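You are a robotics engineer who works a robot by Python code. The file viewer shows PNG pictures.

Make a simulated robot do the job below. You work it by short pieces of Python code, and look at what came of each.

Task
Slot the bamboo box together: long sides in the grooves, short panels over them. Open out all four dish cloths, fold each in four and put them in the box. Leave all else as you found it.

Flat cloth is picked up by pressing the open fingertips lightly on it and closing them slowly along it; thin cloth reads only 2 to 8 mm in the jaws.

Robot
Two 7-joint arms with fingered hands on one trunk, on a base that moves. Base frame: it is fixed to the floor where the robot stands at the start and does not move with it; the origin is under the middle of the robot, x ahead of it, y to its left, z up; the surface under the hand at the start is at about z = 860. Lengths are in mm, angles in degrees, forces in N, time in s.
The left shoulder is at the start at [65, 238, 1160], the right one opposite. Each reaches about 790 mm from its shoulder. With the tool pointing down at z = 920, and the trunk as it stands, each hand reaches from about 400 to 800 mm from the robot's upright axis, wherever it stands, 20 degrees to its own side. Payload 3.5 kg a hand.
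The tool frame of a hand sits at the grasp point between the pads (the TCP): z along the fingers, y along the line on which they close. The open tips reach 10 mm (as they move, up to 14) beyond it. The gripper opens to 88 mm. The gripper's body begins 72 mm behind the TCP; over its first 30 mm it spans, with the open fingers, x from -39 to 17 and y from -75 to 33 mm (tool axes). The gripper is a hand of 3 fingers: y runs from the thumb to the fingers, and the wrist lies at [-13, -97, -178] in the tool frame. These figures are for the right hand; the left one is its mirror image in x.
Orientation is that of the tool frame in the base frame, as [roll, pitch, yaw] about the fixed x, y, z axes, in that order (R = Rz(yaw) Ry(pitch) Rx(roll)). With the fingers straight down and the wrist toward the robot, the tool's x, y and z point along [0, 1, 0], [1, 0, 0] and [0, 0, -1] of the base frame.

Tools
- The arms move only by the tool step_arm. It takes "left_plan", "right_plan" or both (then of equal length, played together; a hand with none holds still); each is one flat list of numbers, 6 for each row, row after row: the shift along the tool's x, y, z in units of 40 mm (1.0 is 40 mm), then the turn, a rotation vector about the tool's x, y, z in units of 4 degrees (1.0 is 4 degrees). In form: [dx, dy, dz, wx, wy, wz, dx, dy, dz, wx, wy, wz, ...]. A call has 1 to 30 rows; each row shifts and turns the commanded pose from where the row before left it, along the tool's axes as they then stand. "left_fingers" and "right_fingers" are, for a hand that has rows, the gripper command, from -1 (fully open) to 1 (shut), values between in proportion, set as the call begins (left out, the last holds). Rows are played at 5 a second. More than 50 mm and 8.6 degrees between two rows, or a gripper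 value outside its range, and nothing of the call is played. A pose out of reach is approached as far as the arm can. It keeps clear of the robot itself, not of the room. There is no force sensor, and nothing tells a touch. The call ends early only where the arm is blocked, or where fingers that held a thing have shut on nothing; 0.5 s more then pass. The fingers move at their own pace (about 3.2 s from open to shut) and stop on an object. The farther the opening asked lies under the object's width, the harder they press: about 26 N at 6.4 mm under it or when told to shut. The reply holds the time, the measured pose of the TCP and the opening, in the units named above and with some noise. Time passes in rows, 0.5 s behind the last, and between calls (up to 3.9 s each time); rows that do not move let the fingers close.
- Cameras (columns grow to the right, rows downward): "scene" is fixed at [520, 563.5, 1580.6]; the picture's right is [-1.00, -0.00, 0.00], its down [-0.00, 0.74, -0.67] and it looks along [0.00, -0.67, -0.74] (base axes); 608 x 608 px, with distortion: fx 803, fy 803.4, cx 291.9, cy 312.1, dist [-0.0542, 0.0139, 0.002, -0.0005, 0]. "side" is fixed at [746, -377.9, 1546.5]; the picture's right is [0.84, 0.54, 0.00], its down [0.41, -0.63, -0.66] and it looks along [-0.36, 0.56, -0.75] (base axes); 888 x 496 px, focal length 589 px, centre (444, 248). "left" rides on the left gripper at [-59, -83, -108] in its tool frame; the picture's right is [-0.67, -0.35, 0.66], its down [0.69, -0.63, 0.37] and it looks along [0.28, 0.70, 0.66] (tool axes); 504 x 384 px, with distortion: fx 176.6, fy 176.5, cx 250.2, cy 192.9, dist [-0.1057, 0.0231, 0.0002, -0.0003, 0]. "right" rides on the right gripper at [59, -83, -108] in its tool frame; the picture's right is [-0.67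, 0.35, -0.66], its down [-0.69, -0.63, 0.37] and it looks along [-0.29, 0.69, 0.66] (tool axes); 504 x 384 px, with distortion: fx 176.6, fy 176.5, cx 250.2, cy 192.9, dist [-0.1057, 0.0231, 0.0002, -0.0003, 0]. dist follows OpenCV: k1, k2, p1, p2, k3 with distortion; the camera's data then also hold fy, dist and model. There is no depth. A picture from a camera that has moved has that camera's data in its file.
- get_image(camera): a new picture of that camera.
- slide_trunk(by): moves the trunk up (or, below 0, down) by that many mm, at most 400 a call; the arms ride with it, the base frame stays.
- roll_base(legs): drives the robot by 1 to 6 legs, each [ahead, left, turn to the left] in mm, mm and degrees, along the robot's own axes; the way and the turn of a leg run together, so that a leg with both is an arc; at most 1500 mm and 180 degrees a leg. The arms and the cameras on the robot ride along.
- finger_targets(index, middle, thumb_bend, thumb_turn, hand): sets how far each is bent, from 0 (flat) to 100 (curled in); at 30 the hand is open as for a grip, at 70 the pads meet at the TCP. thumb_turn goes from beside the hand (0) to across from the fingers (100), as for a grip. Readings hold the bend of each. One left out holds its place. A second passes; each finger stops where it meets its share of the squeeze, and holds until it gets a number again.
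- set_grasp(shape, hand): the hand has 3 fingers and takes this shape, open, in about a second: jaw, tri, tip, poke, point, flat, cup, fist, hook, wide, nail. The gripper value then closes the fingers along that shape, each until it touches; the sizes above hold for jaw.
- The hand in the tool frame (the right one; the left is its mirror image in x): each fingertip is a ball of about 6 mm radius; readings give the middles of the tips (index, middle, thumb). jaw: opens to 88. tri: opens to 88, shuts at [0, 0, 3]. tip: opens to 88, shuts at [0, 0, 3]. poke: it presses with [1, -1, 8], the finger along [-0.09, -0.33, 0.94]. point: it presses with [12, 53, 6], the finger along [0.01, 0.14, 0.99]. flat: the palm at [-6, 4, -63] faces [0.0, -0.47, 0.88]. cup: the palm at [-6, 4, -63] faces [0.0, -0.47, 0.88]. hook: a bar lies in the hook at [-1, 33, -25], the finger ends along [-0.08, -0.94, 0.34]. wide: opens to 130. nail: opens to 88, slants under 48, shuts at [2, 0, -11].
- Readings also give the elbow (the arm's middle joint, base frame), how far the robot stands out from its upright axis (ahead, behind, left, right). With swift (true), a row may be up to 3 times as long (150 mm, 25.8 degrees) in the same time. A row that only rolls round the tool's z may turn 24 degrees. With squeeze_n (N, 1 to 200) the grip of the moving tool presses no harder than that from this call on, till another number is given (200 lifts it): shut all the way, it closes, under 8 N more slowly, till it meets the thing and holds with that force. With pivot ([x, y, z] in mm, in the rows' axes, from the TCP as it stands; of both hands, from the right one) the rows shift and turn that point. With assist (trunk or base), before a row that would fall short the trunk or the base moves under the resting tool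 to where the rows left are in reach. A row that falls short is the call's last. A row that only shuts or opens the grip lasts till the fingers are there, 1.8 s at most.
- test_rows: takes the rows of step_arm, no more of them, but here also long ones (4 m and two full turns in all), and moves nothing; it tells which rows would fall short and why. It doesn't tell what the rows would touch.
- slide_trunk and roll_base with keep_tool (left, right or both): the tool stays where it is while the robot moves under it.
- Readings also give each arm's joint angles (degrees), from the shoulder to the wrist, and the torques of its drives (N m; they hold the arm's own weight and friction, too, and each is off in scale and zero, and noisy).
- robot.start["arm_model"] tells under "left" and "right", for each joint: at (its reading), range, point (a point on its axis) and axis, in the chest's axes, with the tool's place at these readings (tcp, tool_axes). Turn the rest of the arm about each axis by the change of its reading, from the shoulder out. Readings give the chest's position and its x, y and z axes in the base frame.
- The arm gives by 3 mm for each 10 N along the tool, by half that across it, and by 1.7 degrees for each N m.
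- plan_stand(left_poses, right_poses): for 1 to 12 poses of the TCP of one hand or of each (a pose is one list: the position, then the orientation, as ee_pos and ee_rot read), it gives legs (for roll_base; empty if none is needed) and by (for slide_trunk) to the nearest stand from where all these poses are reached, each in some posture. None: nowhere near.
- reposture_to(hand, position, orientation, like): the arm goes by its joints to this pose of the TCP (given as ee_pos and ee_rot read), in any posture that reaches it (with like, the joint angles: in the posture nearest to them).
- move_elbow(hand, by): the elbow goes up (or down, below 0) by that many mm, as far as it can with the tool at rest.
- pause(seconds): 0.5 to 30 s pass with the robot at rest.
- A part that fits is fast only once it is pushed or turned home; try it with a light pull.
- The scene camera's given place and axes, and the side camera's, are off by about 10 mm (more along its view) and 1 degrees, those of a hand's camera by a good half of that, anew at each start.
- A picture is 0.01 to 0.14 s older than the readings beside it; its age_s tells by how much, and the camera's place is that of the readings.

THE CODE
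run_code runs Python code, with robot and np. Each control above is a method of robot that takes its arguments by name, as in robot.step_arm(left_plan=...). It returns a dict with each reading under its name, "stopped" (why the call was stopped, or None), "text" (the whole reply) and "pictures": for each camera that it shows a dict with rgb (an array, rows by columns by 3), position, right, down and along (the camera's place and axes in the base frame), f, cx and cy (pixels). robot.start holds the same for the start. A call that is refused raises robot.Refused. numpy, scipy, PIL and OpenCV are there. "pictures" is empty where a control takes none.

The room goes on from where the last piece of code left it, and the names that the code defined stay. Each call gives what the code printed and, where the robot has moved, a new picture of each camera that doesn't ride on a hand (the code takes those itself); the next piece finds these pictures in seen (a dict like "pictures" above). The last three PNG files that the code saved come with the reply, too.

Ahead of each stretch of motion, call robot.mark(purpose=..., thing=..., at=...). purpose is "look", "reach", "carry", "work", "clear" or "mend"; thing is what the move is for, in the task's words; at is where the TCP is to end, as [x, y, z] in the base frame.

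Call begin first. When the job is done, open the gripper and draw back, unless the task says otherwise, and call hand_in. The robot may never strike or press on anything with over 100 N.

Request:
begin()

```text
The code runs in /workdir/runs/start0.
time_s: 0.0
left_ee_pos: [460.9, 330.3, 1104.2]
left_ee_rot: [-179.9, 0.0, 90.0]
left_gripper_width: 87.7
left_shape: jaw
left_bend: [30.0, 30.0, 30.0, 97.0]
left_fingertips: [[-5.6, 49.3, 1.5], [9.5, 49.8, 2.9], [-0.3, -50.5, 1.4]]
left_joint angles: [52.8, 94.3, -22.5, 121.5, 108.6, -92.1, 73.7]
left_joint torques: [7.18, 8.6, 4.7, -1.41, -0.22, 0.16, 0.16]
left_elbow: [151.0, 524.0, 1211.0]
right_ee_pos: [462.7, -166.4, 1111.1]
right_ee_rot: [-179.9, 0.0, 90.0]
right_gripper_width: 87.7
right_shape: jaw
right_bend: [30.0, 30.0, 30.0, 97.0]
right_fingertips: [[4.5, 49.2, 1.6], [-9.2, 50.4, 3.3], [0.4, -49.3, 0.7]]
right_joint angles: [107.5, 75.8, -75.5, 126.0, -130.9, 95.0, -131.4]
right_joint torques: [13.03, 3.69, 5.2, -3.3, -0.47, -0.25, -0.13]
right_elbow: [256.0, -446.0, 1284.0]
trunk travel left (down, up): [-235.0, 219.0]
robot x, y, heading: [0.5, -1.6, -0.1]
stands out: [530.0, 230.0, 590.0, 510.0]
chest position: [11.7, 0.6, 1158.5]
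chest axes: [[0.9914, -0.0001, -0.1306], [0.0, 1.0, -0.0005], [0.1306, 0.0005, 0.9914]]
at 0 s; pictures: scene, side
```

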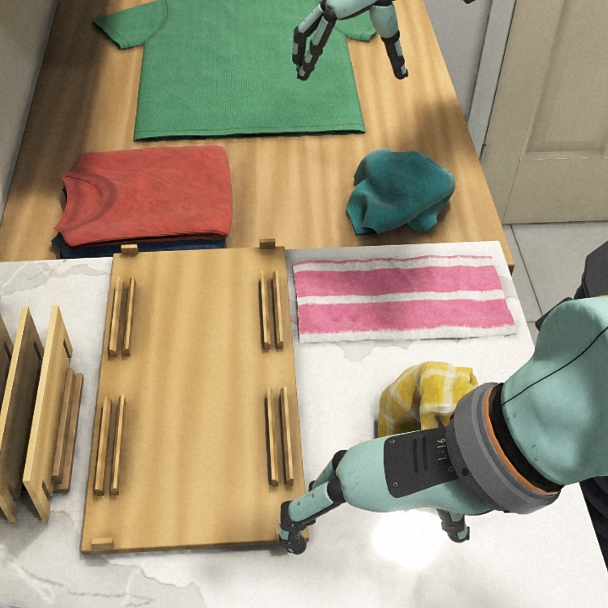

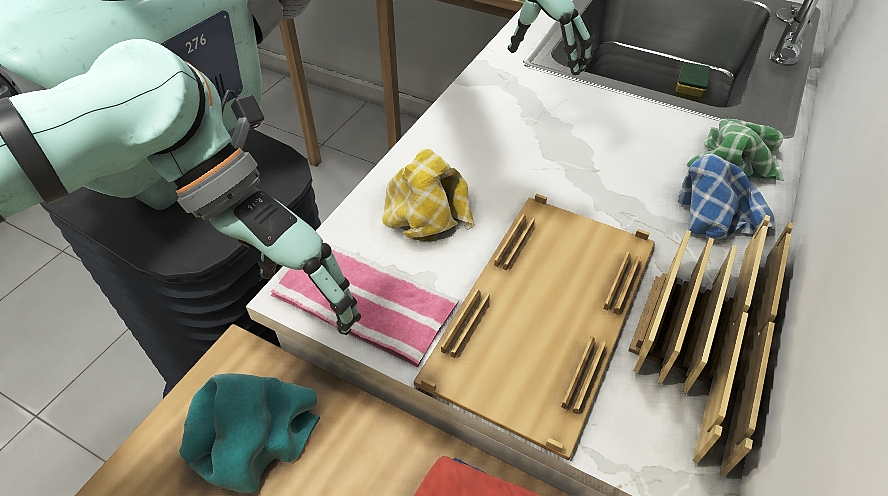

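```python
import numpy as np, cv2, json
from PIL import Image
print(robot.start.keys())
print(robot.start['text'])
print(json.dumps(robot.start['arm_model'],default=lambda o:o.tolist()))
P={}
for c in ['scene','side','left','right']:
    r=robot.get_image(camera=c)
    p=r['pictures'][c]
    P[c]=p
    print(c,{k:v for k,v in p.items() if k!='rgb'})
def save(name,rgb,s=1,box=None):
    im=Image.fromarray(rgb)
    if box: im=im.crop(box)
    im=im.resize((int(im.width*s),int(im.height*s)),Image.LANCZOS)
    im.save(name)
save('l.png',P['left']['rgb'],2)
save('r.png',P['right']['rgb'],2)
save('s.png',P['side']['rgb'],2)
```

```text
dict_keys(['stopped', 'text', 'time_s', 'left_ee_pos', 'left_ee_rot', 'left_gripper_width', 'left_shape', 'left_bend', 'left_fingertips', 'left_joint angles', 'left_joint torques', 'left_elbow', 'right_ee_pos', 'right_ee_rot', 'right_gripper_width', 'right_shape', 'right_bend', 'right_fingertips', 'right_joint angles', 'right_joint torques', 'right_elbow', 'trunk travel left (down, up)', 'robot x, y, heading', 'stands out', 'chest position', 'chest axes', 'pictures', 'arm_model'])
time_s: 0.0
left_ee_pos: [460.9, 330.3, 1104.2]
left_ee_rot: [-179.9, 0.0, 90.0]
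left_gripper_width: 87.7
left_shape: jaw
left_bend: [30.0, 30.0, 30.0, 97.0]
left_fingertips: [[-5.6, 49.3, 1.5], [9.5, 49.8, 2.9], [-0.3, -50.5, 1.4]]
left_joint angles: [52.8, 94.3, -22.5, 121.5, 108.6, -92.1, 73.7]
left_joint torques: [7.18, 8.6, 4.7, -1.41, -0.22, 0.16, 0.16]
left_elbow: [151.0, 524.0, 1211.0]
right_ee_pos: [462.7, -166.4, 1111.1]
right_ee_rot: [-179.9, 0.0, 90.0]
right_gripper_width: 87.7
right_shape: jaw
right_bend: [30.0, 30.0, 30.0, 97.0]
right_fingertips: [[4.5, 49.2, 1.6], [-9.2, 50.4, 3.3], [0.4, -49.3, 0.7]]
right_joint angles: [107.5, 75.8, -75.5, 126.0, -130.9, 95.0, -131.4]
right_joint torques: [13.03, 3.69, 5.2, -3.3, -0.47, -0.25, -0.13]
right_elbow: [256.0, -446.0, 1284.0]
trunk travel left (down, up): [-235.0, 219.0]
robot x, y, heading: [0.5, -1.6, -0.1]
stands out: [530.0, 230.0, 590.0, 510.0]
chest position: [11.7, 0.6, 1158.5]
chest axes: [[0.9914, -0.0001, -0.1306], [0.0, 1.0, -0.0005], [0.1306, 0.0005, 0.9914]]
{"left": {"at": [52.8, 94.27, -22.46, 121.49, 108.59, -92.08, 73.74], "range": [[-66.0, 170.0], [-23.0, 147.0], [-147.0, 147.0], [2.0, 144.0], [-164.0, 164.0], [-164.0, 164.0], [-172.0, 172.0]], "point": [[36.8, 172.4, 1.0], [52.6, 237.4, 8.6], [68.7, 325.2, 23.0], [130.8, 523.1, 70.2], [206.2, 479.0, 109.8], [329.7, 341.8, 170.6], [368.3, 341.8, 131.5]], "axis": [[0.0008, -0.9552, -0.296], [0.6026, -0.2358, 0.7624], [-0.1777, -0.971, -0.1599], [0.4889, 0.0539, -0.8707], [-0.6355, 0.7058, -0.3131], [-0.9433, -0.2416, -0.2276], [-0.702, -0.0002, 0.7122]], "slides": [false, false, false, false, false, false, false], "tcp": [449.2, 329.1, 7.1], "tool_axes": [[0.0006, 1.0, 0.0009], [0.9912, -0.0007, 0.1321], [0.1321, 0.0008, -0.9912]]}, "right": {"at": [107.51, 75.82, -75.47, 125.96, -130.85, 94.96, -131.4], "range": [[-66.0,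 170.0], [-23.0, 147.0], [-147.0, 147.0], [2.0, 144.0], [-164.0, 164.0], [-164.0, 164.0], [-172.0, 172.0]], "point": [[36.8, -173.6, 0.8], [55.7, -233.4, 25.6], [100.5, -302.9, 62.0], [225.5, -447.1, 156.1], [275.2, -366.8, 173.0], [330.7, -180.5, 177.2], [369.3, -180.5, 138.0]], "axis": [[-0.0007, -0.9555, 0.295], [0.3033, -0.2813, -0.9104], [0.4954, -0.7696, 0.4029], [-0.4978, 0.1285, 0.8577], [0.2853, 0.9582, 0.022], [-0.1118, 0.5739, -0.8113], [0.7015, 0.0009, -0.7126]], "slides": [false, false, false, false, false, false, false], "tcp": [450.1, -167.6, 13.7], "tool_axes": [[0.0002, 1.0, 0.0015], [0.9913, -0.0004, 0.1314], [0.1314, 0.0014, -0.9913]]}}
scene {'position': array([ 520. ,  563.5, 1580.6]), 'right': array([-1.e+00, -1.e-04,  0.e+00]), 'down': array([-1.000e-04,  7.435e-01, -6.687e-01]), 'along': array([ 1.000e-04, -6.687e-01, -7.435e-01]), 'f': 803.0, 'cx': 291.9, 'cy': 312.1, 'fy': 803.4, 'dist': array([-0.0542,  0.0139,  0.002 , -0.0005,  0.    ]), 'model': 'radial', 'age_s': 0.098}
side {'position': array([ 746. , -377.9, 1546.5]), 'right': array([0.8411, 0.5408, 0.    ]), 'down': array([ 0.4053, -0.6304, -0.6621]), 'along': array([-0.3581,  0.5569, -0.7494]), 'f': 588.9, 'cx': 444.0, 'cy': 248.0, 'age_s': 0.118}
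left {'position': array([ 378.2,  271.6, 1211.6]), 'right': array([-0.3501, -0.6703, -0.6544]), 'down': array([-0.6302,  0.6854, -0.3649]), 'along': array([ 0.693 ,  0.2846, -0.6623]), 'f': 176.6, 'cx': 250.2, 'cy': 192.9, 'fy': 176.5, 'dist': array([-0.1057,  0.0231,  0.0002, -0.0003,  0.    ]), 'model': 'radial', 'age_s': 0.102}
right {'position': array([ 379.5, -107.9, 1218.3]), 'right': array([ 0.3505, -0.6699,  0.6545]), 'down': array([-0.6304, -0.6855, -0.364 ]), 'along': array([ 0.6925, -0.285 , -0.6627]), 'f': 176.6, 'cx': 250.2, 'cy': 192.9, 'fy': 176.5, 'dist': array([-0.1057,  0.0231,  0.0002, -0.0003,  0.    ]), 'model': 'radial', 'age_s': 0.098}
at 0 s; pictures: l.png, r.png, s.png
```

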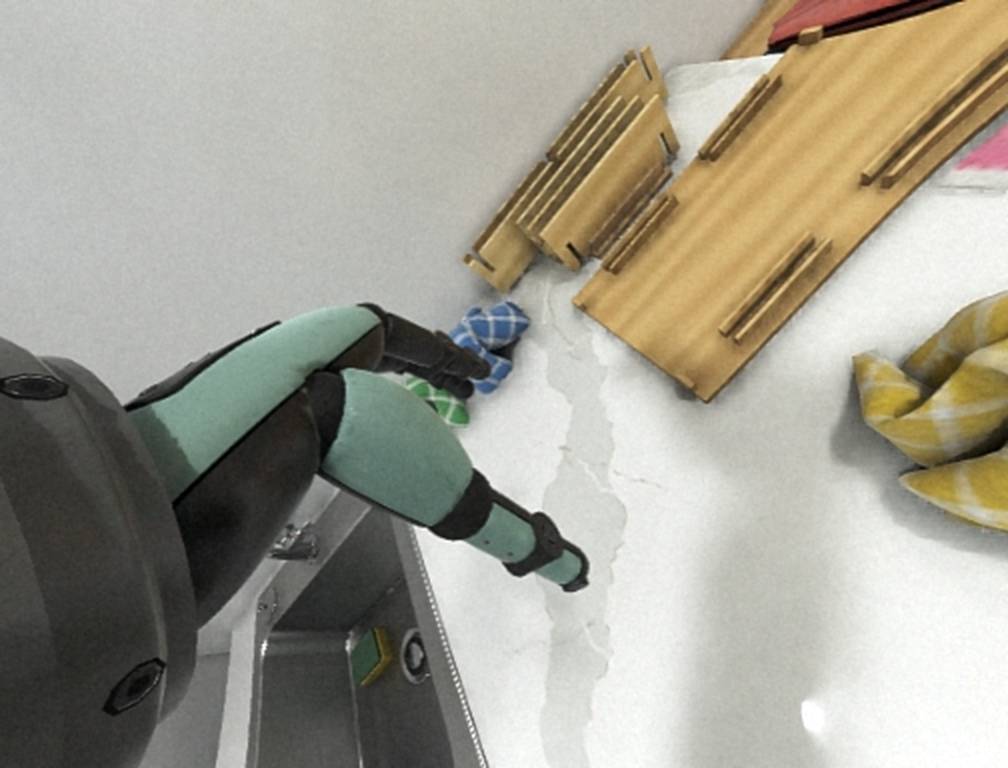

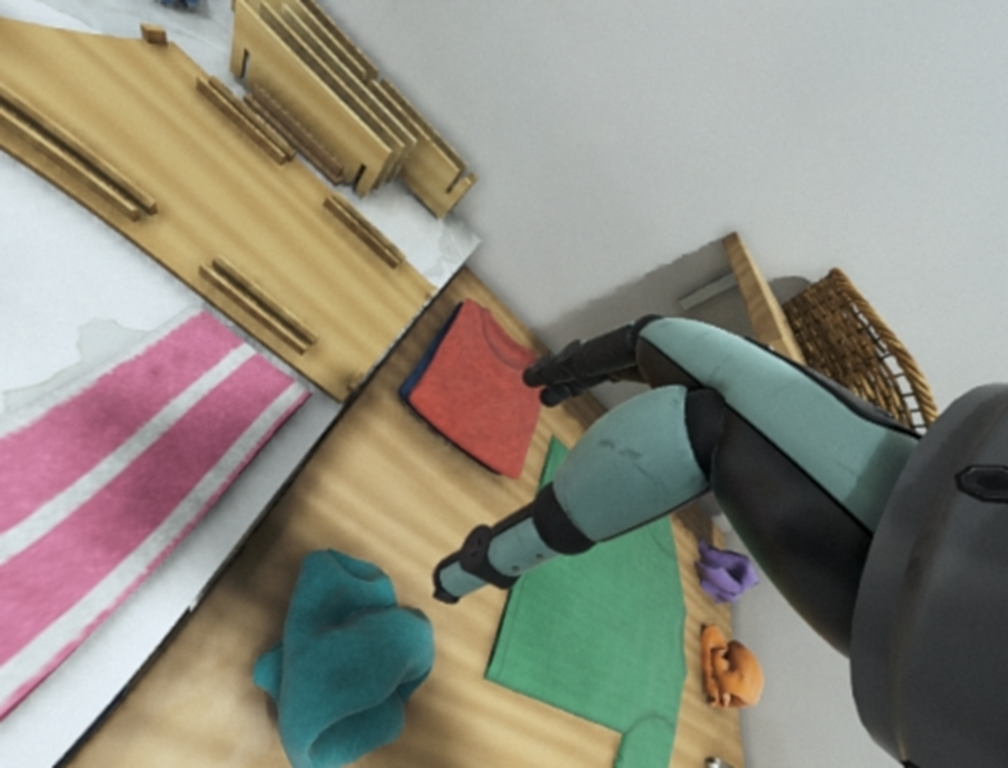

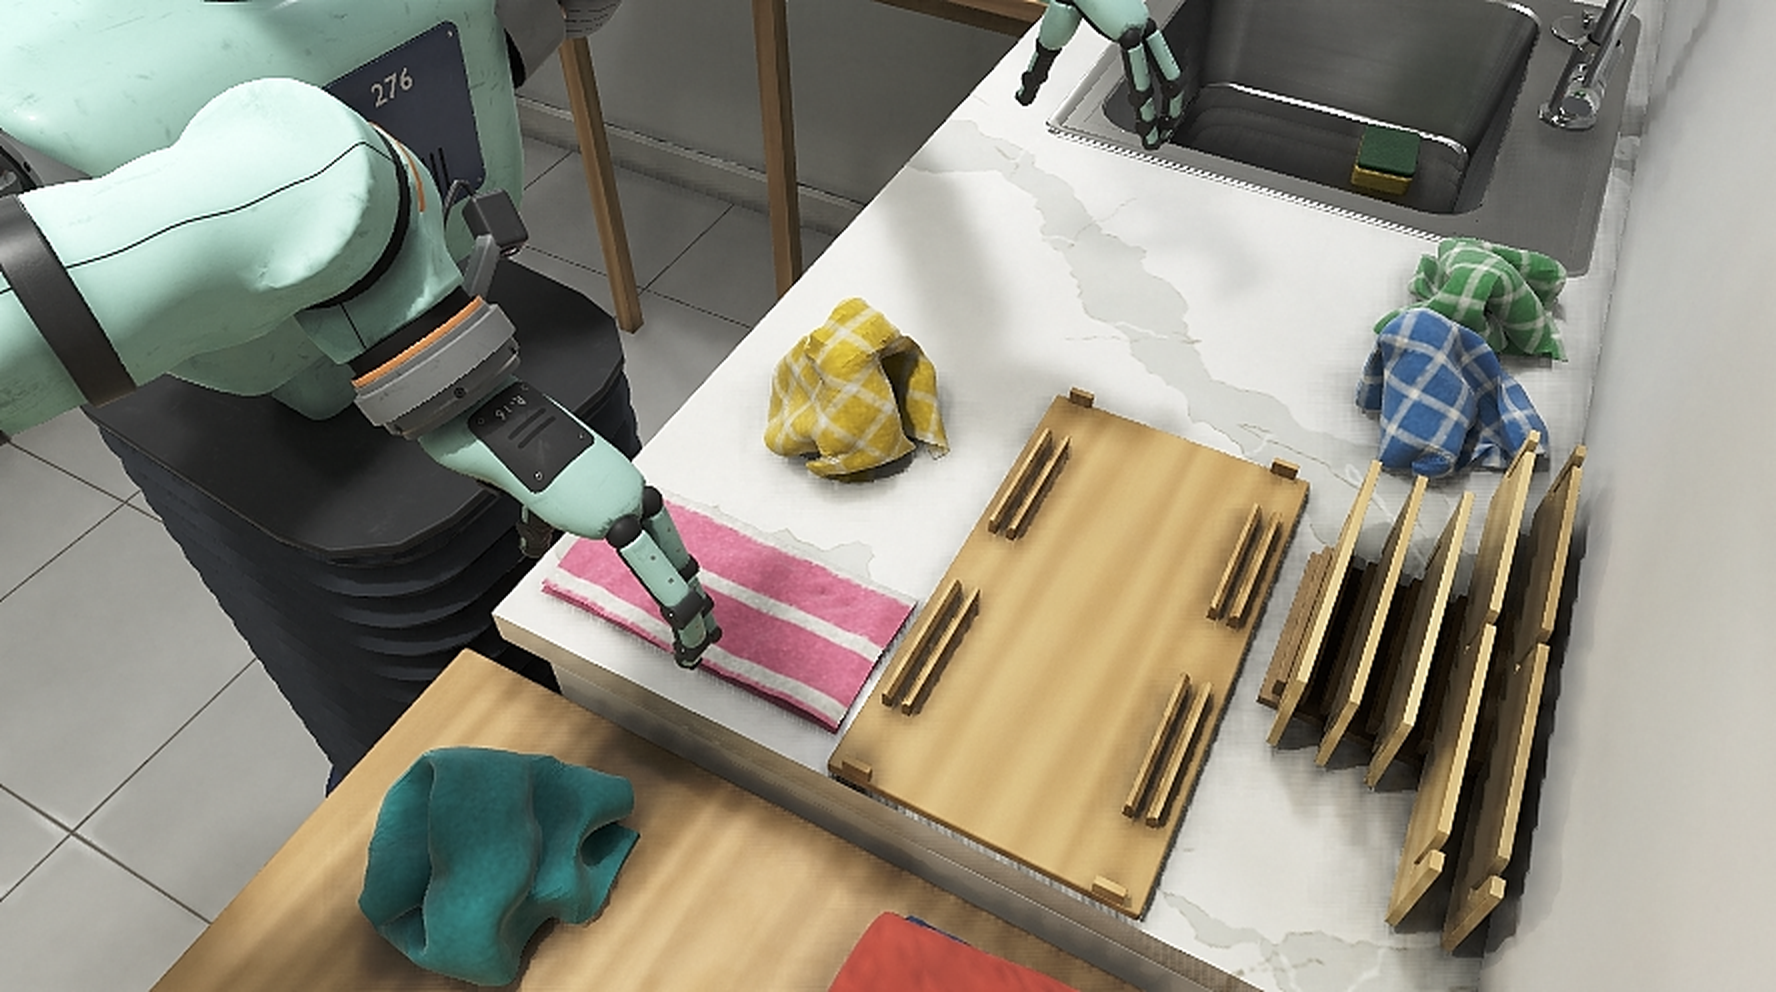

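```python
save('a.png',P['side']['rgb'],5,(610,190,820,490))
save('b.png',P['scene']['rgb'],4,(0,220,330,580))
save('c.png',P['left']['rgb'],6,(200,10,380,230))
```

```text
at 0 s; pictures: a.png, b.png, c.png
```

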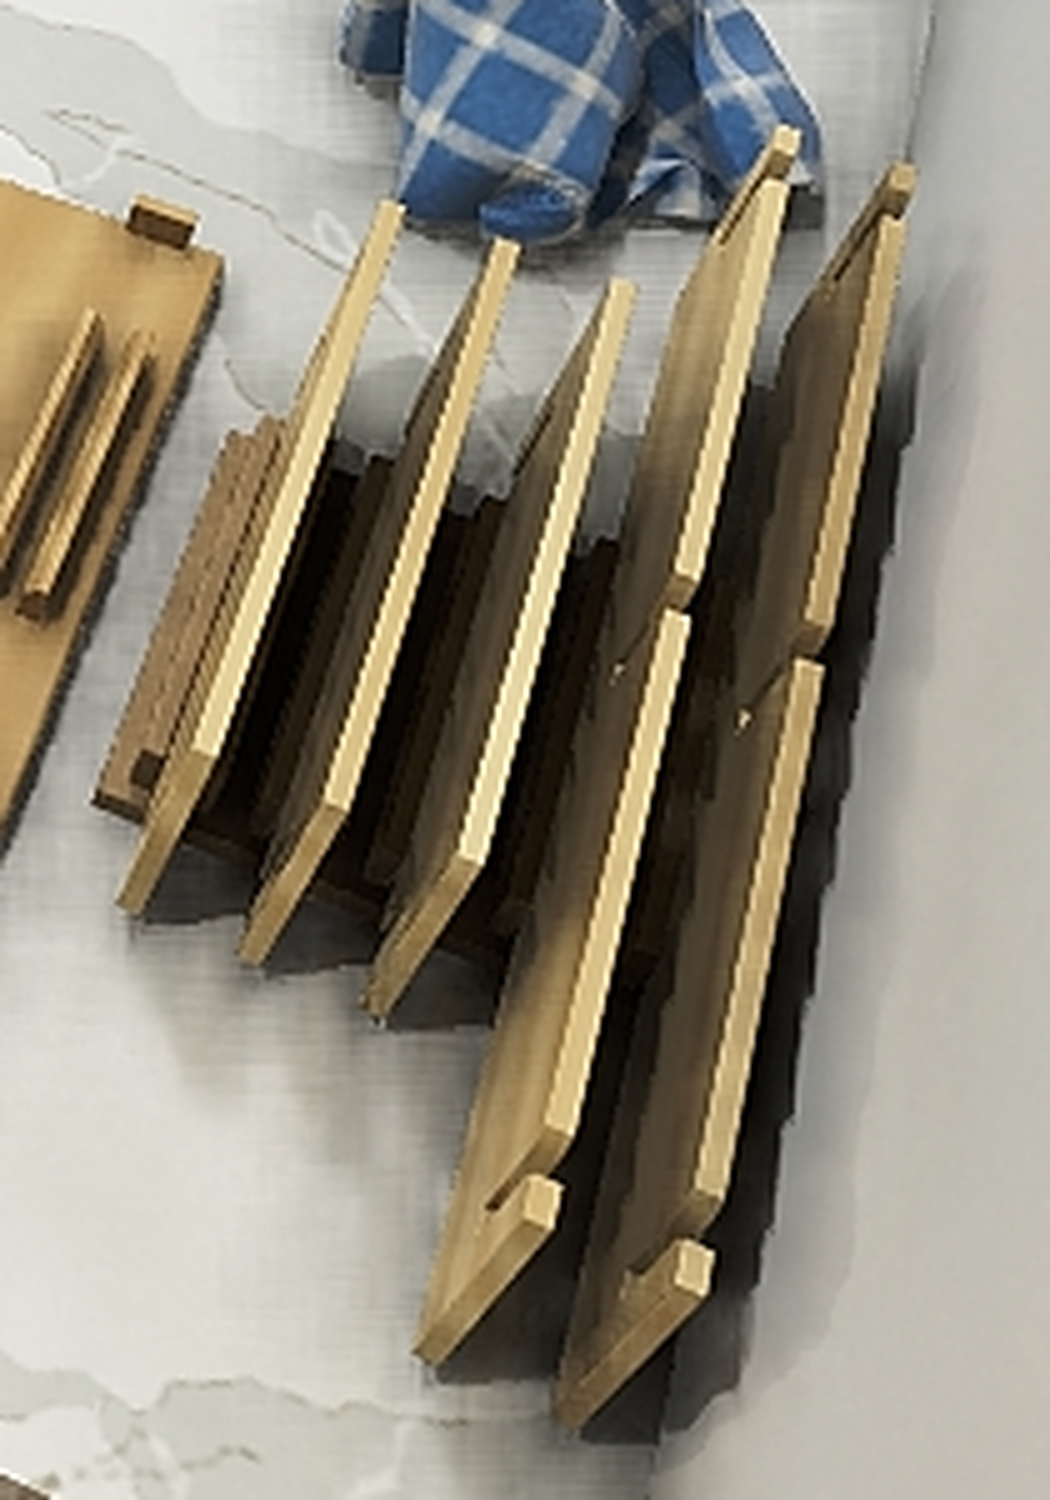

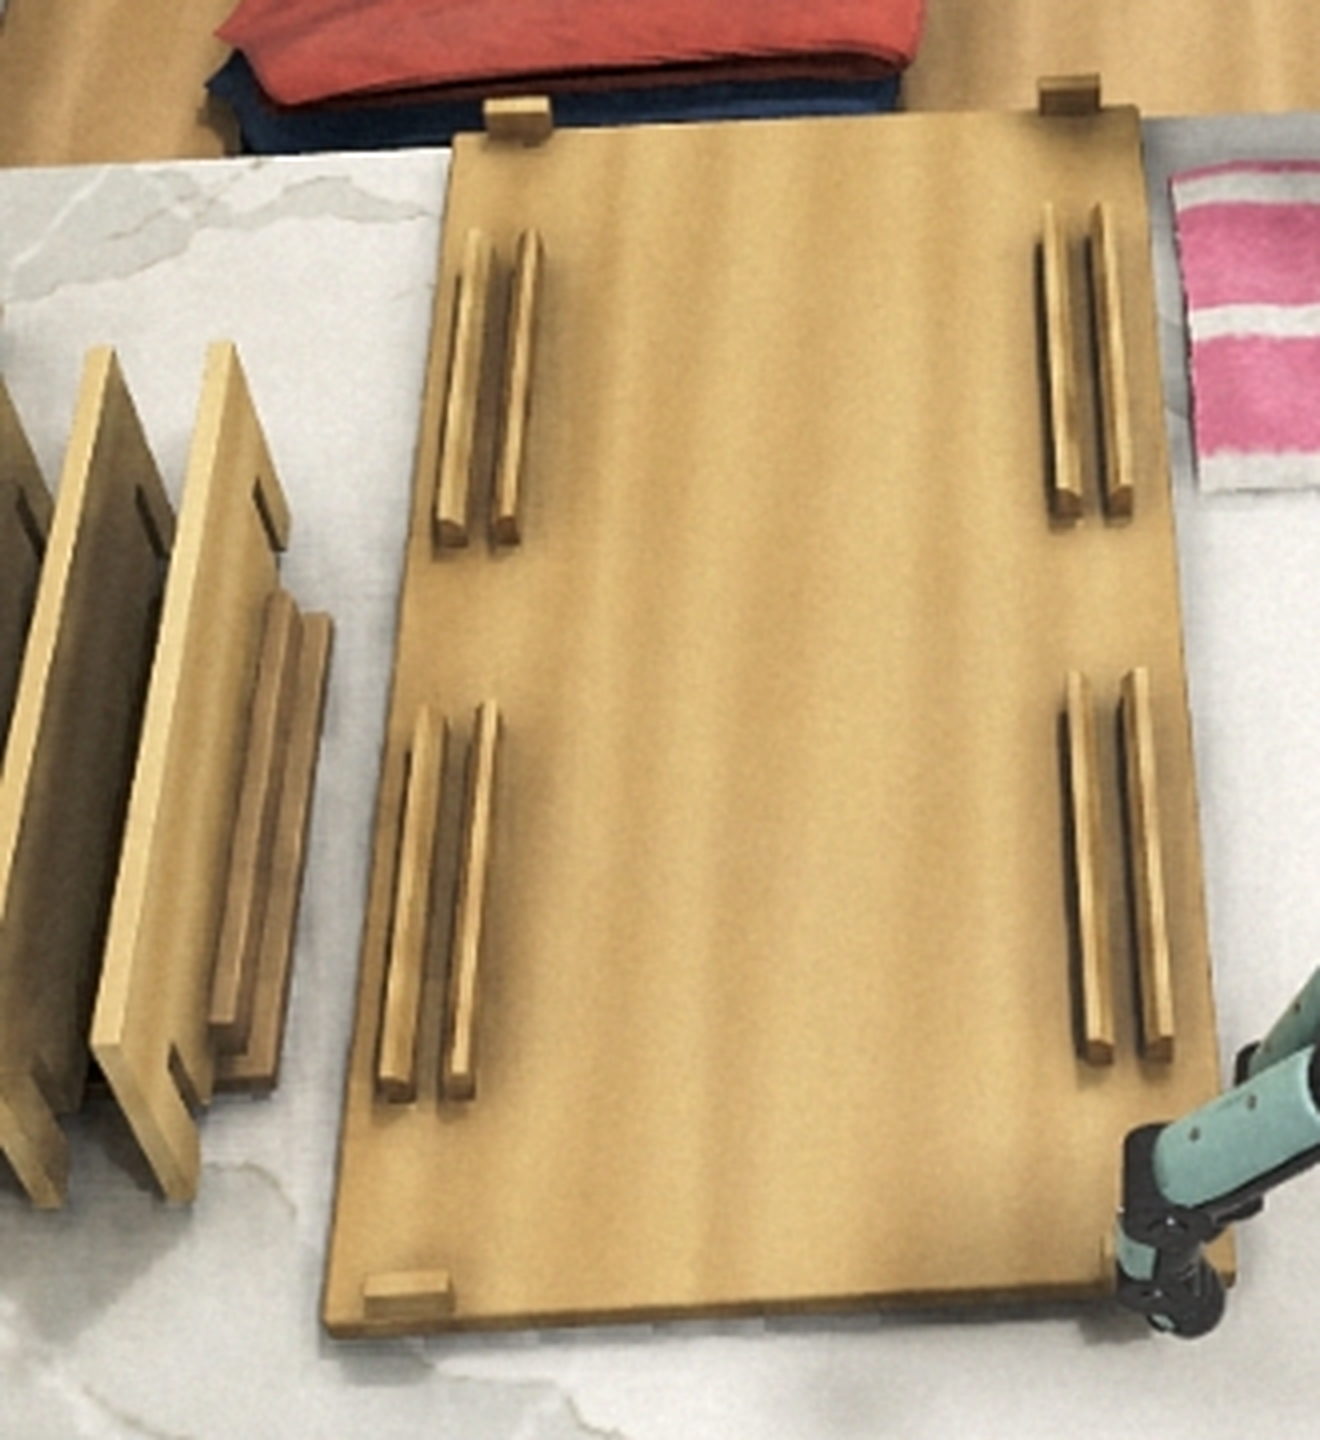

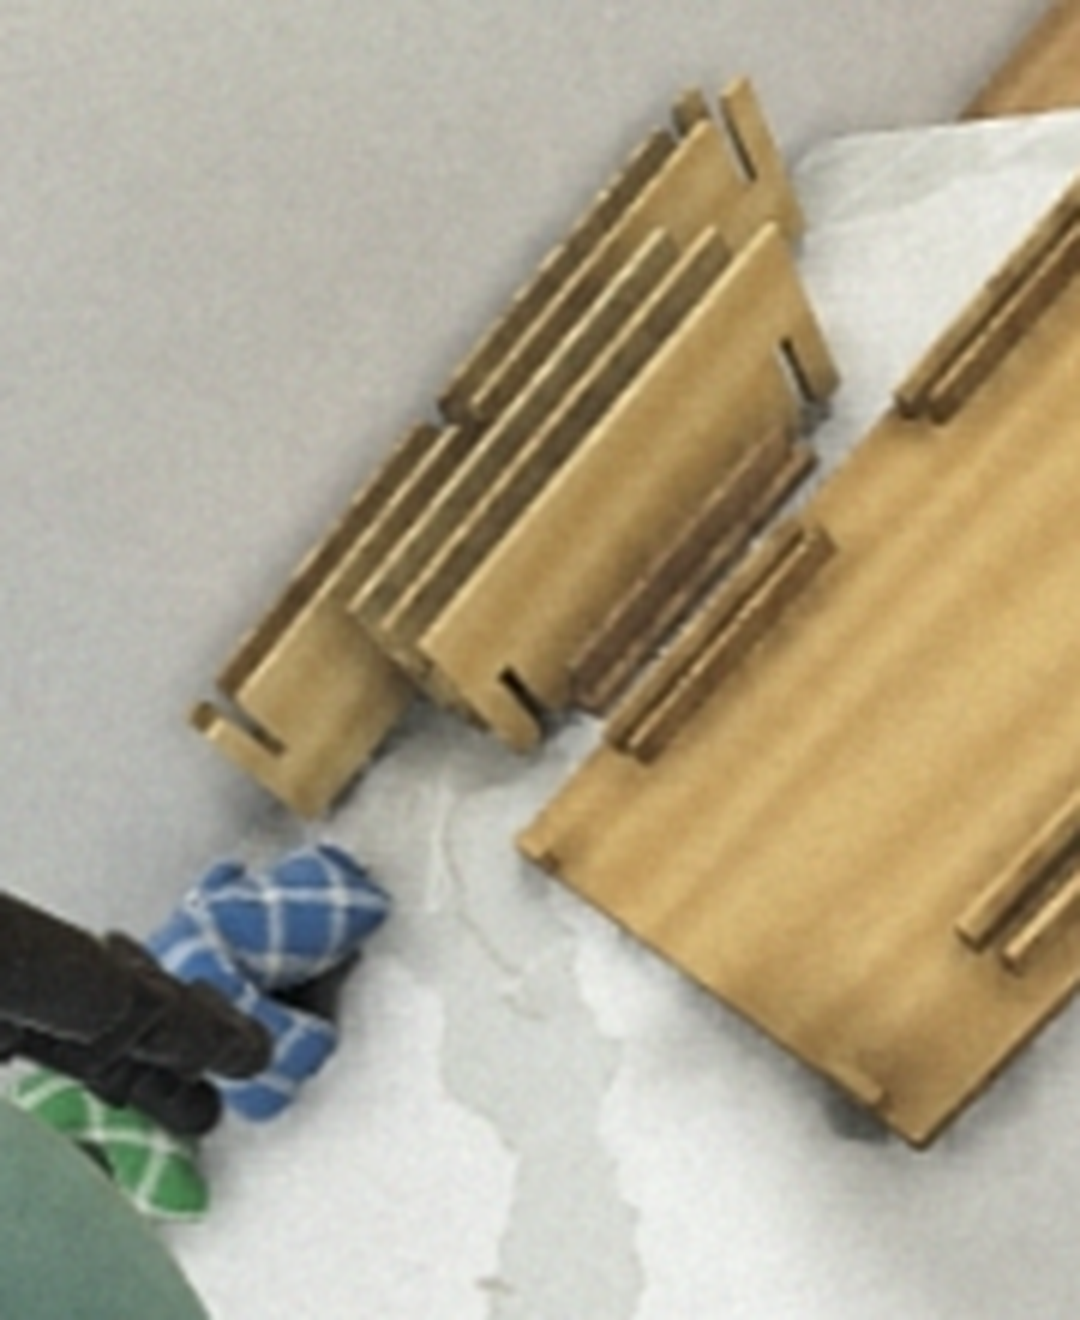

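```python
from scipy.spatial.transform import Rotation as Rot
from scipy.optimize import least_squares
def camR(p): 
    M=np.array([p['right'],p['down'],p['along']],float)
    u,s,vt=np.linalg.svd(M); return u@vt
def Kd(p):
    K=np.array([[p['f'],0,p['cx']],[0,p.get('fy',p['f']),p['cy']],[0,0,1.]])
    d=np.array(p.get('dist',np.zeros(5)),float)
    return K,d
def proj(p,X):
    X=np.asarray(X,float); sh=X.shape[:-1]; X=X.reshape(-1,3)
    c=(X-p['position'])@camR(p).T
    x=c[:,0]/c[:,2]; y=c[:,1]/c[:,2]
    K,d=Kd(p); r2=x*x+y*y
    k=1+d[0]*r2+d[1]*r2**2+d[4]*r2**3
    xd=x*k+2*d[2]*x*y+d[3]*(r2+2*x*x); yd=y*k+d[2]*(r2+2*y*y)+2*d[3]*x*y
    return np.stack([K[0,0]*xd+K[0,2],K[1,1]*yd+K[1,2]],-1).reshape(sh+(2,))
def ray(p,uv):
    K,d=Kd(p)
    uv=np.asarray(uv,float).reshape(-1,1,2)
    n=cv2.undistortPointsIter(uv,K,d,None,None,(cv2.TERM_CRITERIA_COUNT|cv2.TERM_CRITERIA_EPS,100,1e-9)).reshape(-1,2)
    v=np.c_[n,np.ones(len(n))]@camR(p)
    return v/np.linalg.norm(v,axis=1,keepdims=True)
def onz(p,uv,z):
    v=ray(p,uv); t=(z-p['position'][2])/v[:,2]
    o=p['position']+v*t[:,None]
    return o[0] if np.ndim(uv)==1 else o
def tri(obs):
    A=np.zeros((3,3));b=np.zeros(3)
    for p,uv in obs:
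        v=ray(p,uv)[0]; M=np.eye(3)-np.outer(v,v); A+=M; b+=M@p['position']
    X=np.linalg.solve(A,b)
    return X,[np.round(proj(p,X)-uv,1) for p,uv in obs]
def ortho(p,z,xr,yr,s=2.0):
    # picture: up=+x, left=+y
    xs=np.arange(xr[1],xr[0],-1/s); ys=np.arange(yr[1],yr[0],-1/s)
    Y,X=np.meshgrid(ys,xs)
    W=np.stack([X,Y,np.full_like(X,z)],-1)
    uv=proj(p,W).astype(np.float32)
    c=(W-p['position'])@camR(p).T
    bad=(c[...,2]<=0)|((c[...,0]**2+c[...,1]**2)>(2.6*c[...,2])**2)
    uv[bad]=-10
    return cv2.remap(p['rgb'],uv[...,0],uv[...,1],cv2.INTER_CUBIC)
def grid(im,xr,yr,s,step=50):
    im=im.copy()
    for x in range(int(np.ceil(xr[0]/step))*step,int(xr[1])+1,step):
        r=int((xr[1]-x)*s); ov=im.copy(); cv2.line(ov,(0,r),(im.shape[1],r),(255,0,0),1); im=cv2.addWeighted(ov,.35,im,.65,0); cv2.putText(im,str(x),(2,r-2),0,0.45,(255,0,0),1)
    for y in range(int(np.ceil(yr[0]/step))*step,int(yr[1])+1,step):
        c=int((yr[1]-y)*s); ov=im.copy(); cv2.line(ov,(c,0),(c,im.shape[0]),(255,0,0),1); im=cv2.addWeighted(ov,.35,im,.65,0); cv2.putText(im,str(y),(c+2,12),0,0.45,(255,0,0),1)
    return im
def osave(name,p,z,xr,yr,s=2.0,step=50):
    Image.fromarray(grid(ortho(p,z,xr,yr,s),xr,yr,s,step)).save(name)
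osave('a.png',P['side'],860,(200,950),(-400,650),1.3)
osave('b.png',P['scene'],860,(200,950),(-400,650),1.3)
```

```text
at 0 s; pictures: a.png, b.png
```

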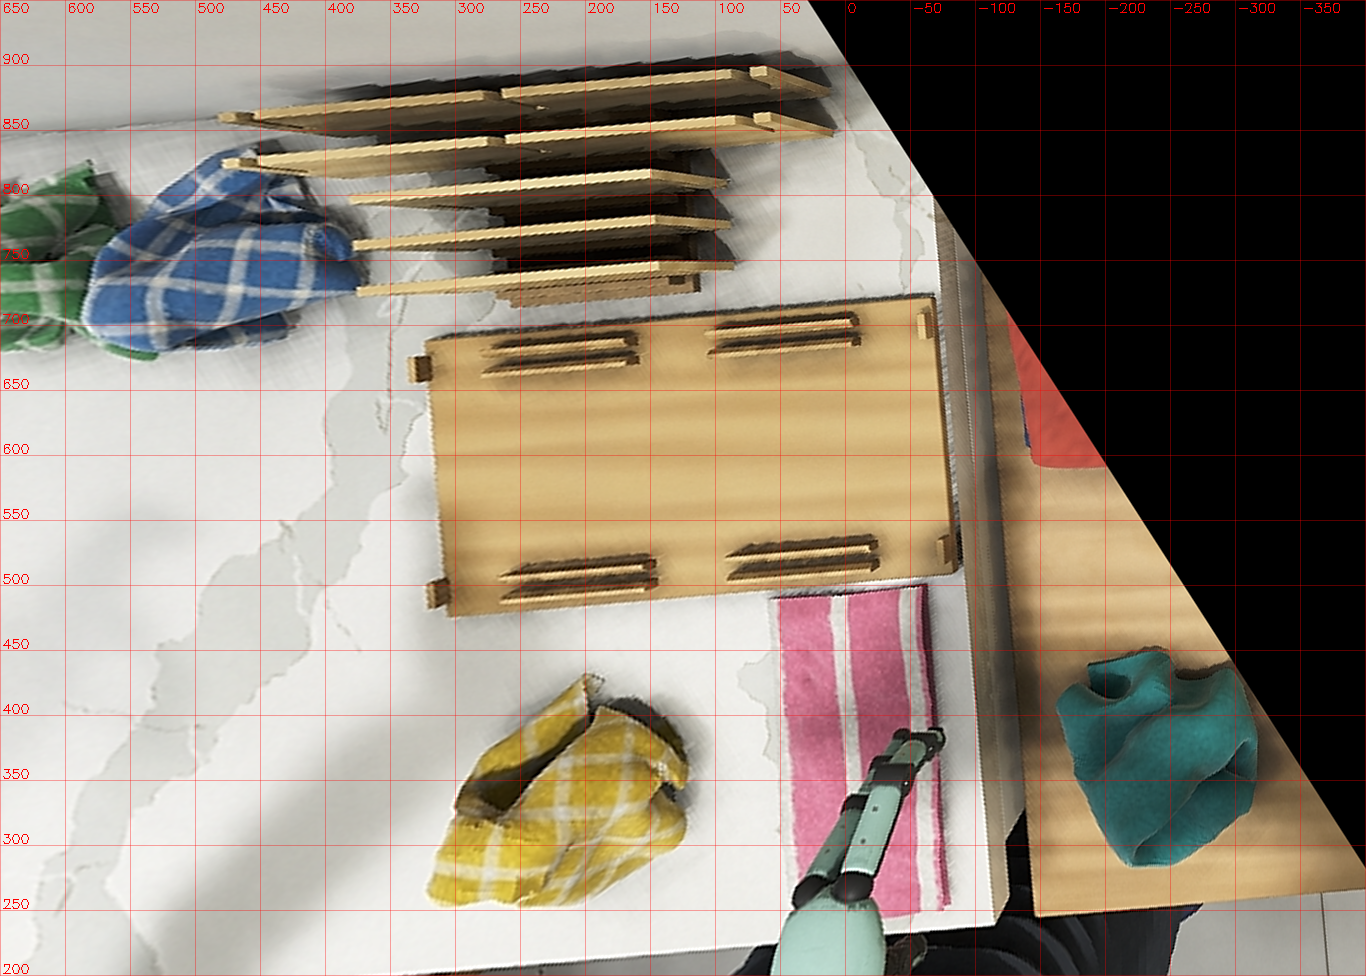

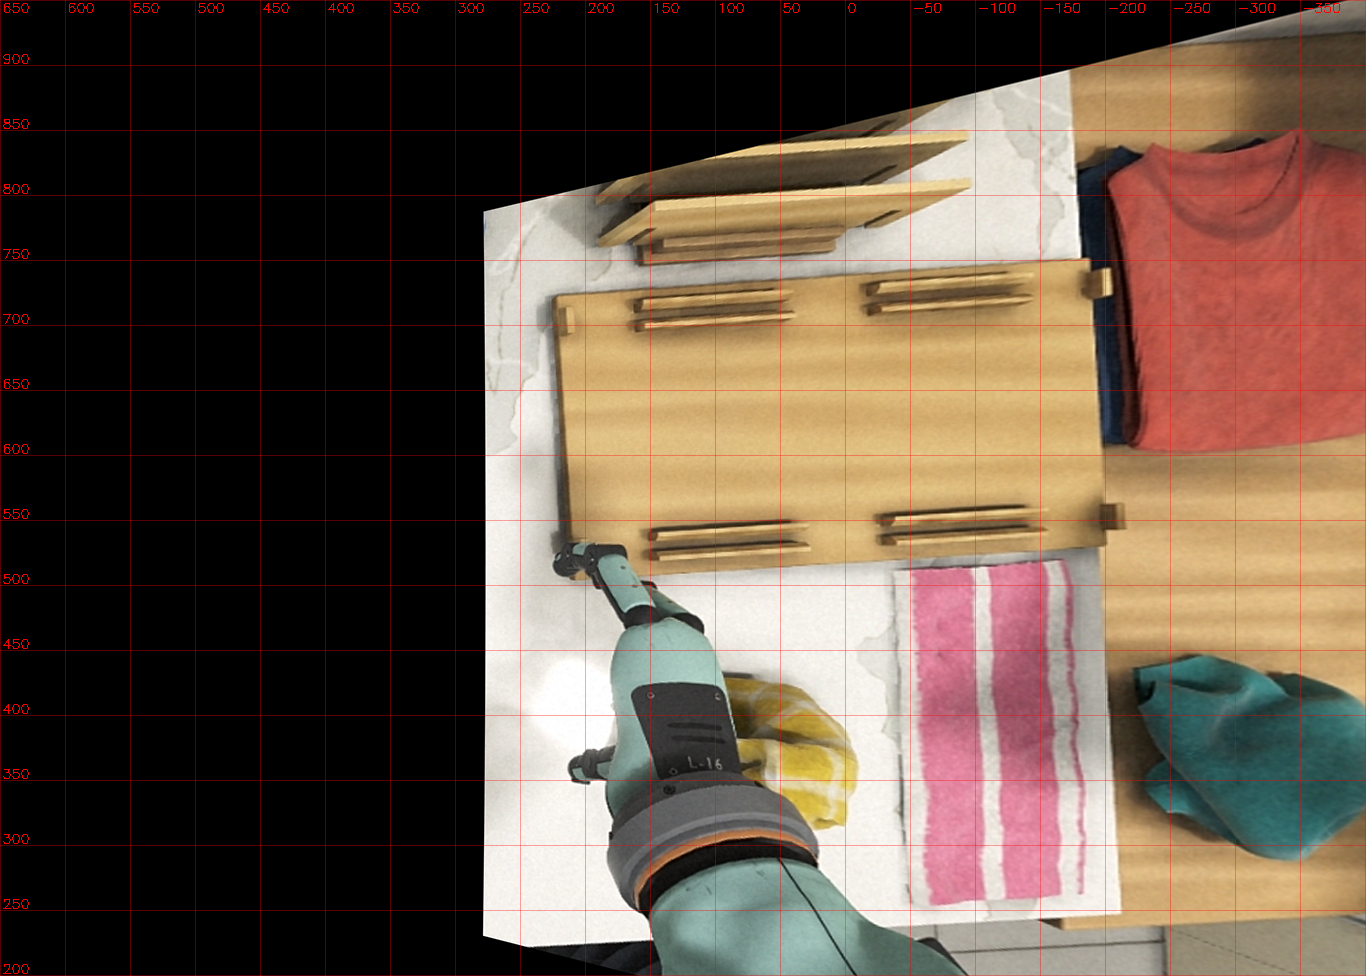

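```python
def zoom(name,rgb,box,s,step=10,marks=None):
    im=Image.fromarray(rgb).crop(box); im=im.resize((im.width*s,im.height*s),Image.BICUBIC)
    a=np.array(im)
    for x in range(int(np.ceil(box[0]/step))*step,box[2],step):
        c=int((x-box[0]+0.5)*s); cv2.line(a,(c,0),(c,8),(255,0,0),1); cv2.putText(a,str(x),(c-12,20),0,0.35,(255,0,0),1)
    for y in range(int(np.ceil(box[1]/step))*step,box[3],step):
        c=int((y-box[1]+0.5)*s); cv2.line(a,(0,c),(8,c),(255,0,0),1); cv2.putText(a,str(y),(9,c+4),0,0.35,(255,0,0),1)
    if marks is not None:
        for m in np.reshape(marks,(-1,2)):
            c=(int(round((m[0]-box[0]+0.5)*s-0.5)),int(round((m[1]-box[1]+0.5)*s-0.5))); cv2.drawMarker(a,c,(255,0,255),cv2.MARKER_CROSS,9,1)
    Image.fromarray(a).save(name)
def avg(cam,n=6):
    ps=[robot.get_image(camera=cam)['pictures'][cam] for i in range(n)]
    p=dict(ps[-1]); p['rgb']=np.mean([q['rgb'].astype(float) for q in ps],0).round().astype(np.uint8)
    for k in ['position','right','down','along']: p[k]=np.mean([q[k] for q in ps],0)
    return p
P0={c:avg(c) for c in ['scene','side','left','right']}
zoom('a.png',P0['side']['rgb'],(400,180,670,470),5)
zoom('b.png',P0['scene']['rgb'],(0,220,330,580),4)
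```

```text
at 0 s; pictures: a.png, b.png
```

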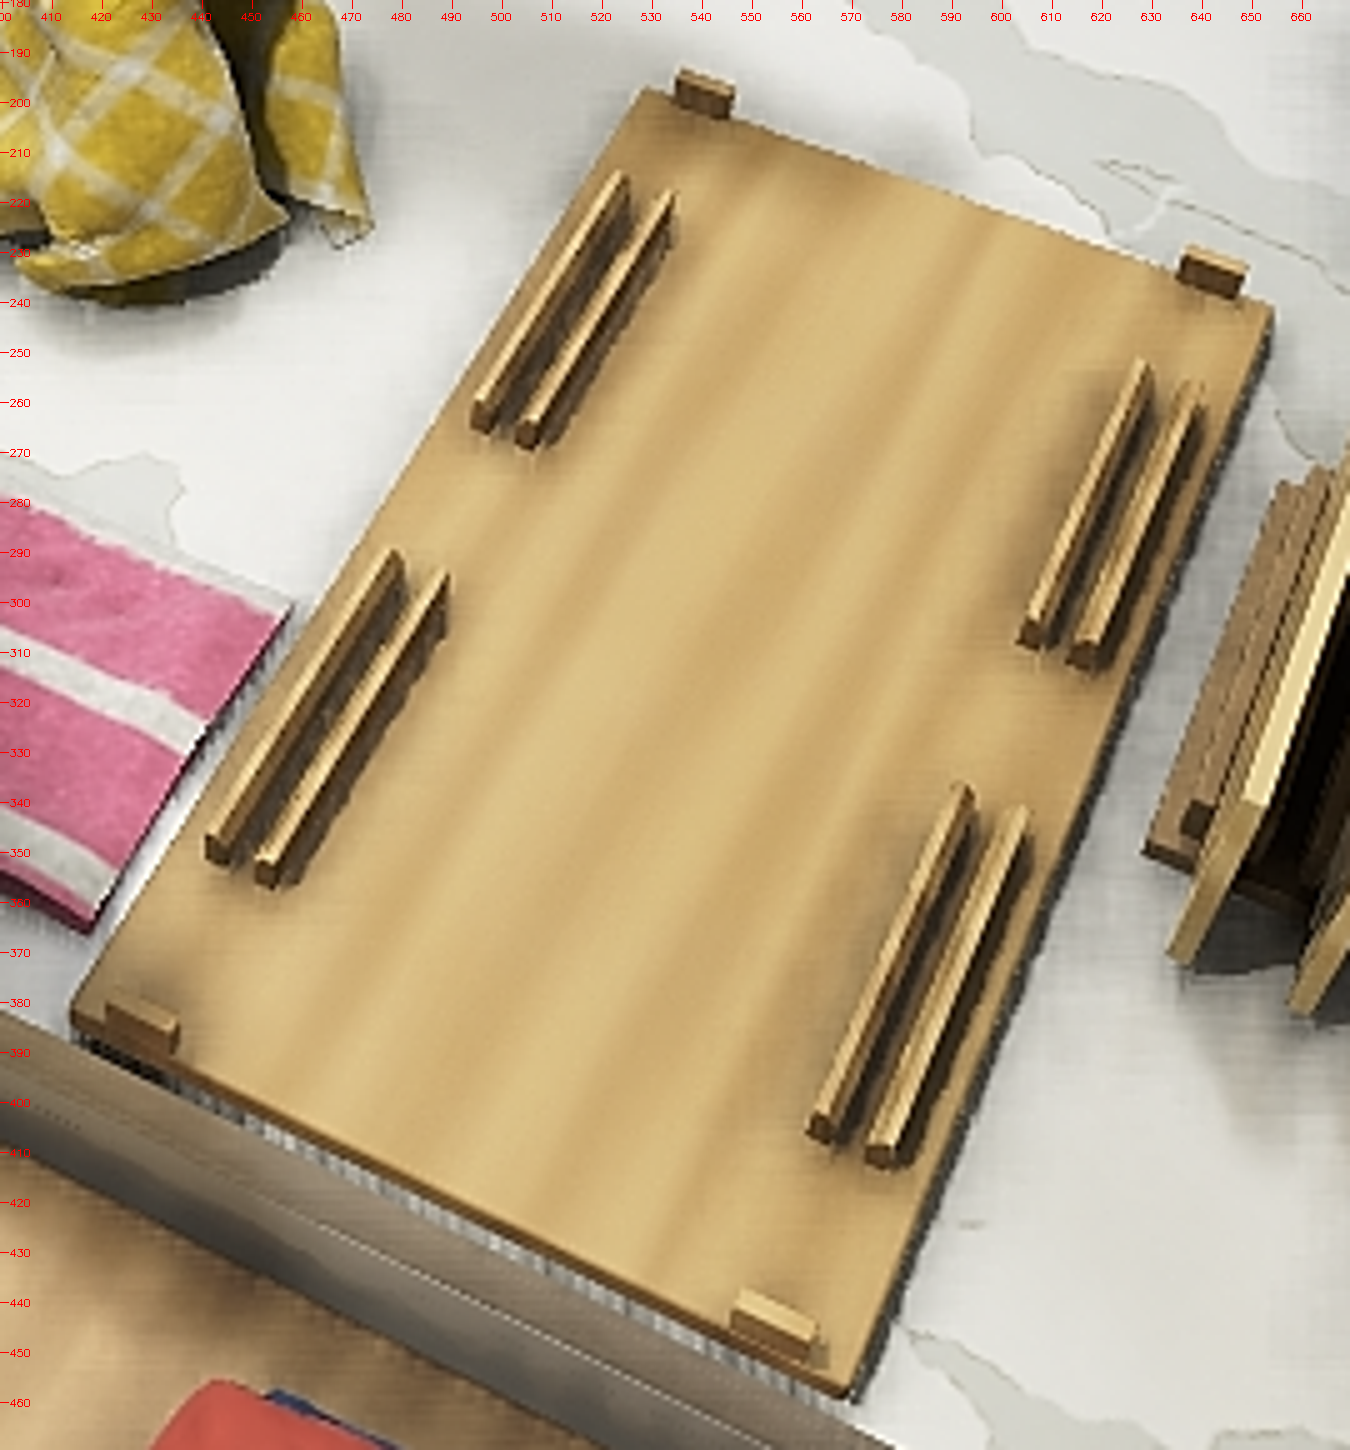

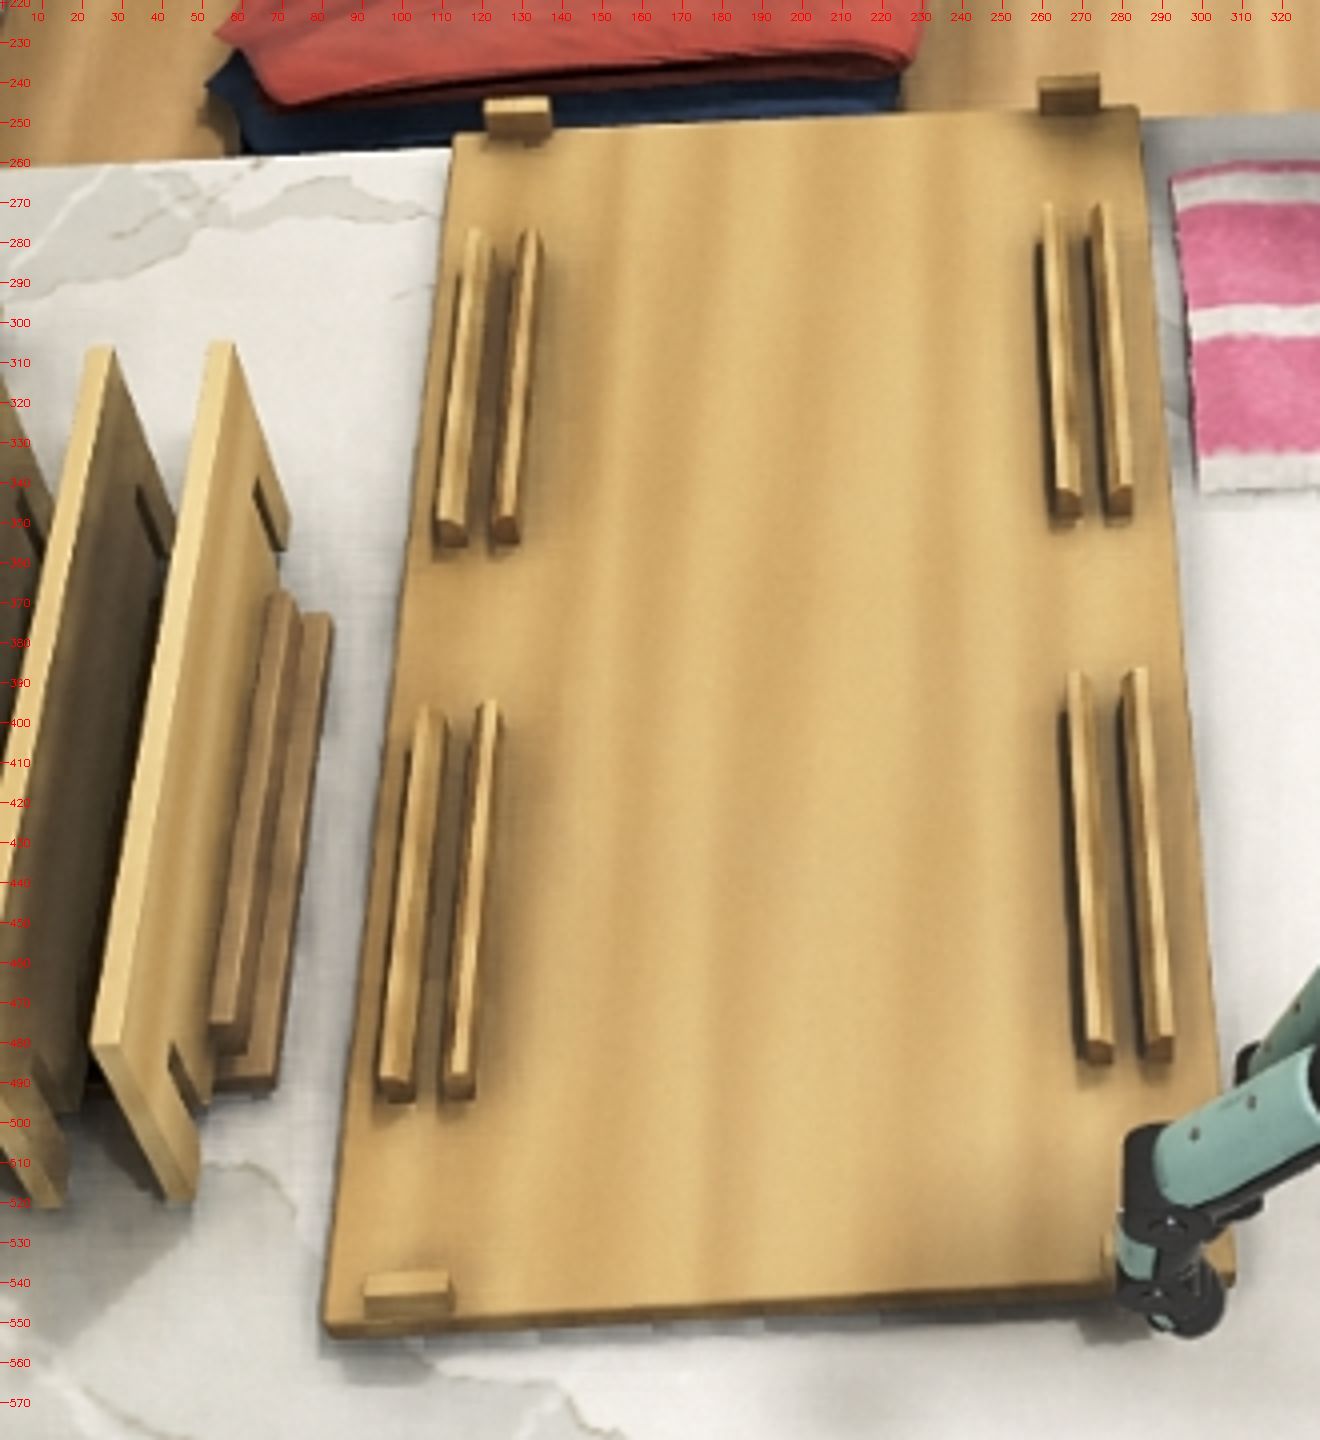

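```python
def zp(o,s,*pts): 
    r=np.array(pts,float)/s+np.array(o)-0.5
    return r[0] if len(pts)==1 else r
sd=lambda *a: zp((400,180),5,*a); sc=lambda *a: zp((0,220),4,*a); sd2=lambda *a: zp((610,190),5,*a)
pts={'NL':(sd((645,88)),sc((1235,1272))),'FL':(sd((1274,307)),sc((323,1322))),'FR':(sd((851,1386)),sc((455,133))),'NR':(sd((70,1013)),sc((1138,105))),
'p1R':(sd2((206,753)),sc((221,342))),'p1L':(sd2((395,205)),sc((106,1045))),'p2R':(sd2((337,806)),sc((100,346))),
'pinkFR':(sd((92,925)),sc((1170,175)))}
for k,(a,b) in pts.items():
    X,e=tri([(P0['side'],a),(P0['scene'],b)]); print(k,X.round(1),e)
zoom('a.png',P0['left']['rgb'],(220,0,504,220),5)
zoom('b.png',P0['right']['rgb'],(0,0,260,220),5)
```

```text
NL [503.8 240.  926. ] [array([1.2, 0.4]), array([ 2.1, -0.6])]
FL [698.4 254.  929.9] [array([3.5, 0.4]), array([ 5.6, -0.8])]
FR [ 724.9 -102.2  942.5] [array([0.3, 0.1]), array([ 0.3, -0. ])]
NR [ 532.8 -117.5  937.1] [array([-2.9, -1.3]), array([-3.,  1.])]
p1R [ 749.    35.3 1004.1] [array([2.7, 0.5]), array([ 3. , -0.2])]
p1L [734.7 225.9 997.9] [array([4. , 0.3]), array([ 6. , -0.5])]
p2R [ 777.6   37.4 1004.8] [array([3.4, 0.5]), array([ 3.6, -0.1])]
pinkFR [522.9 -93.5 932.4] [array([-2.4, -1.1]), array([-2.6,  0.9])]
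at 0 s; pictures: a.png, b.png
```

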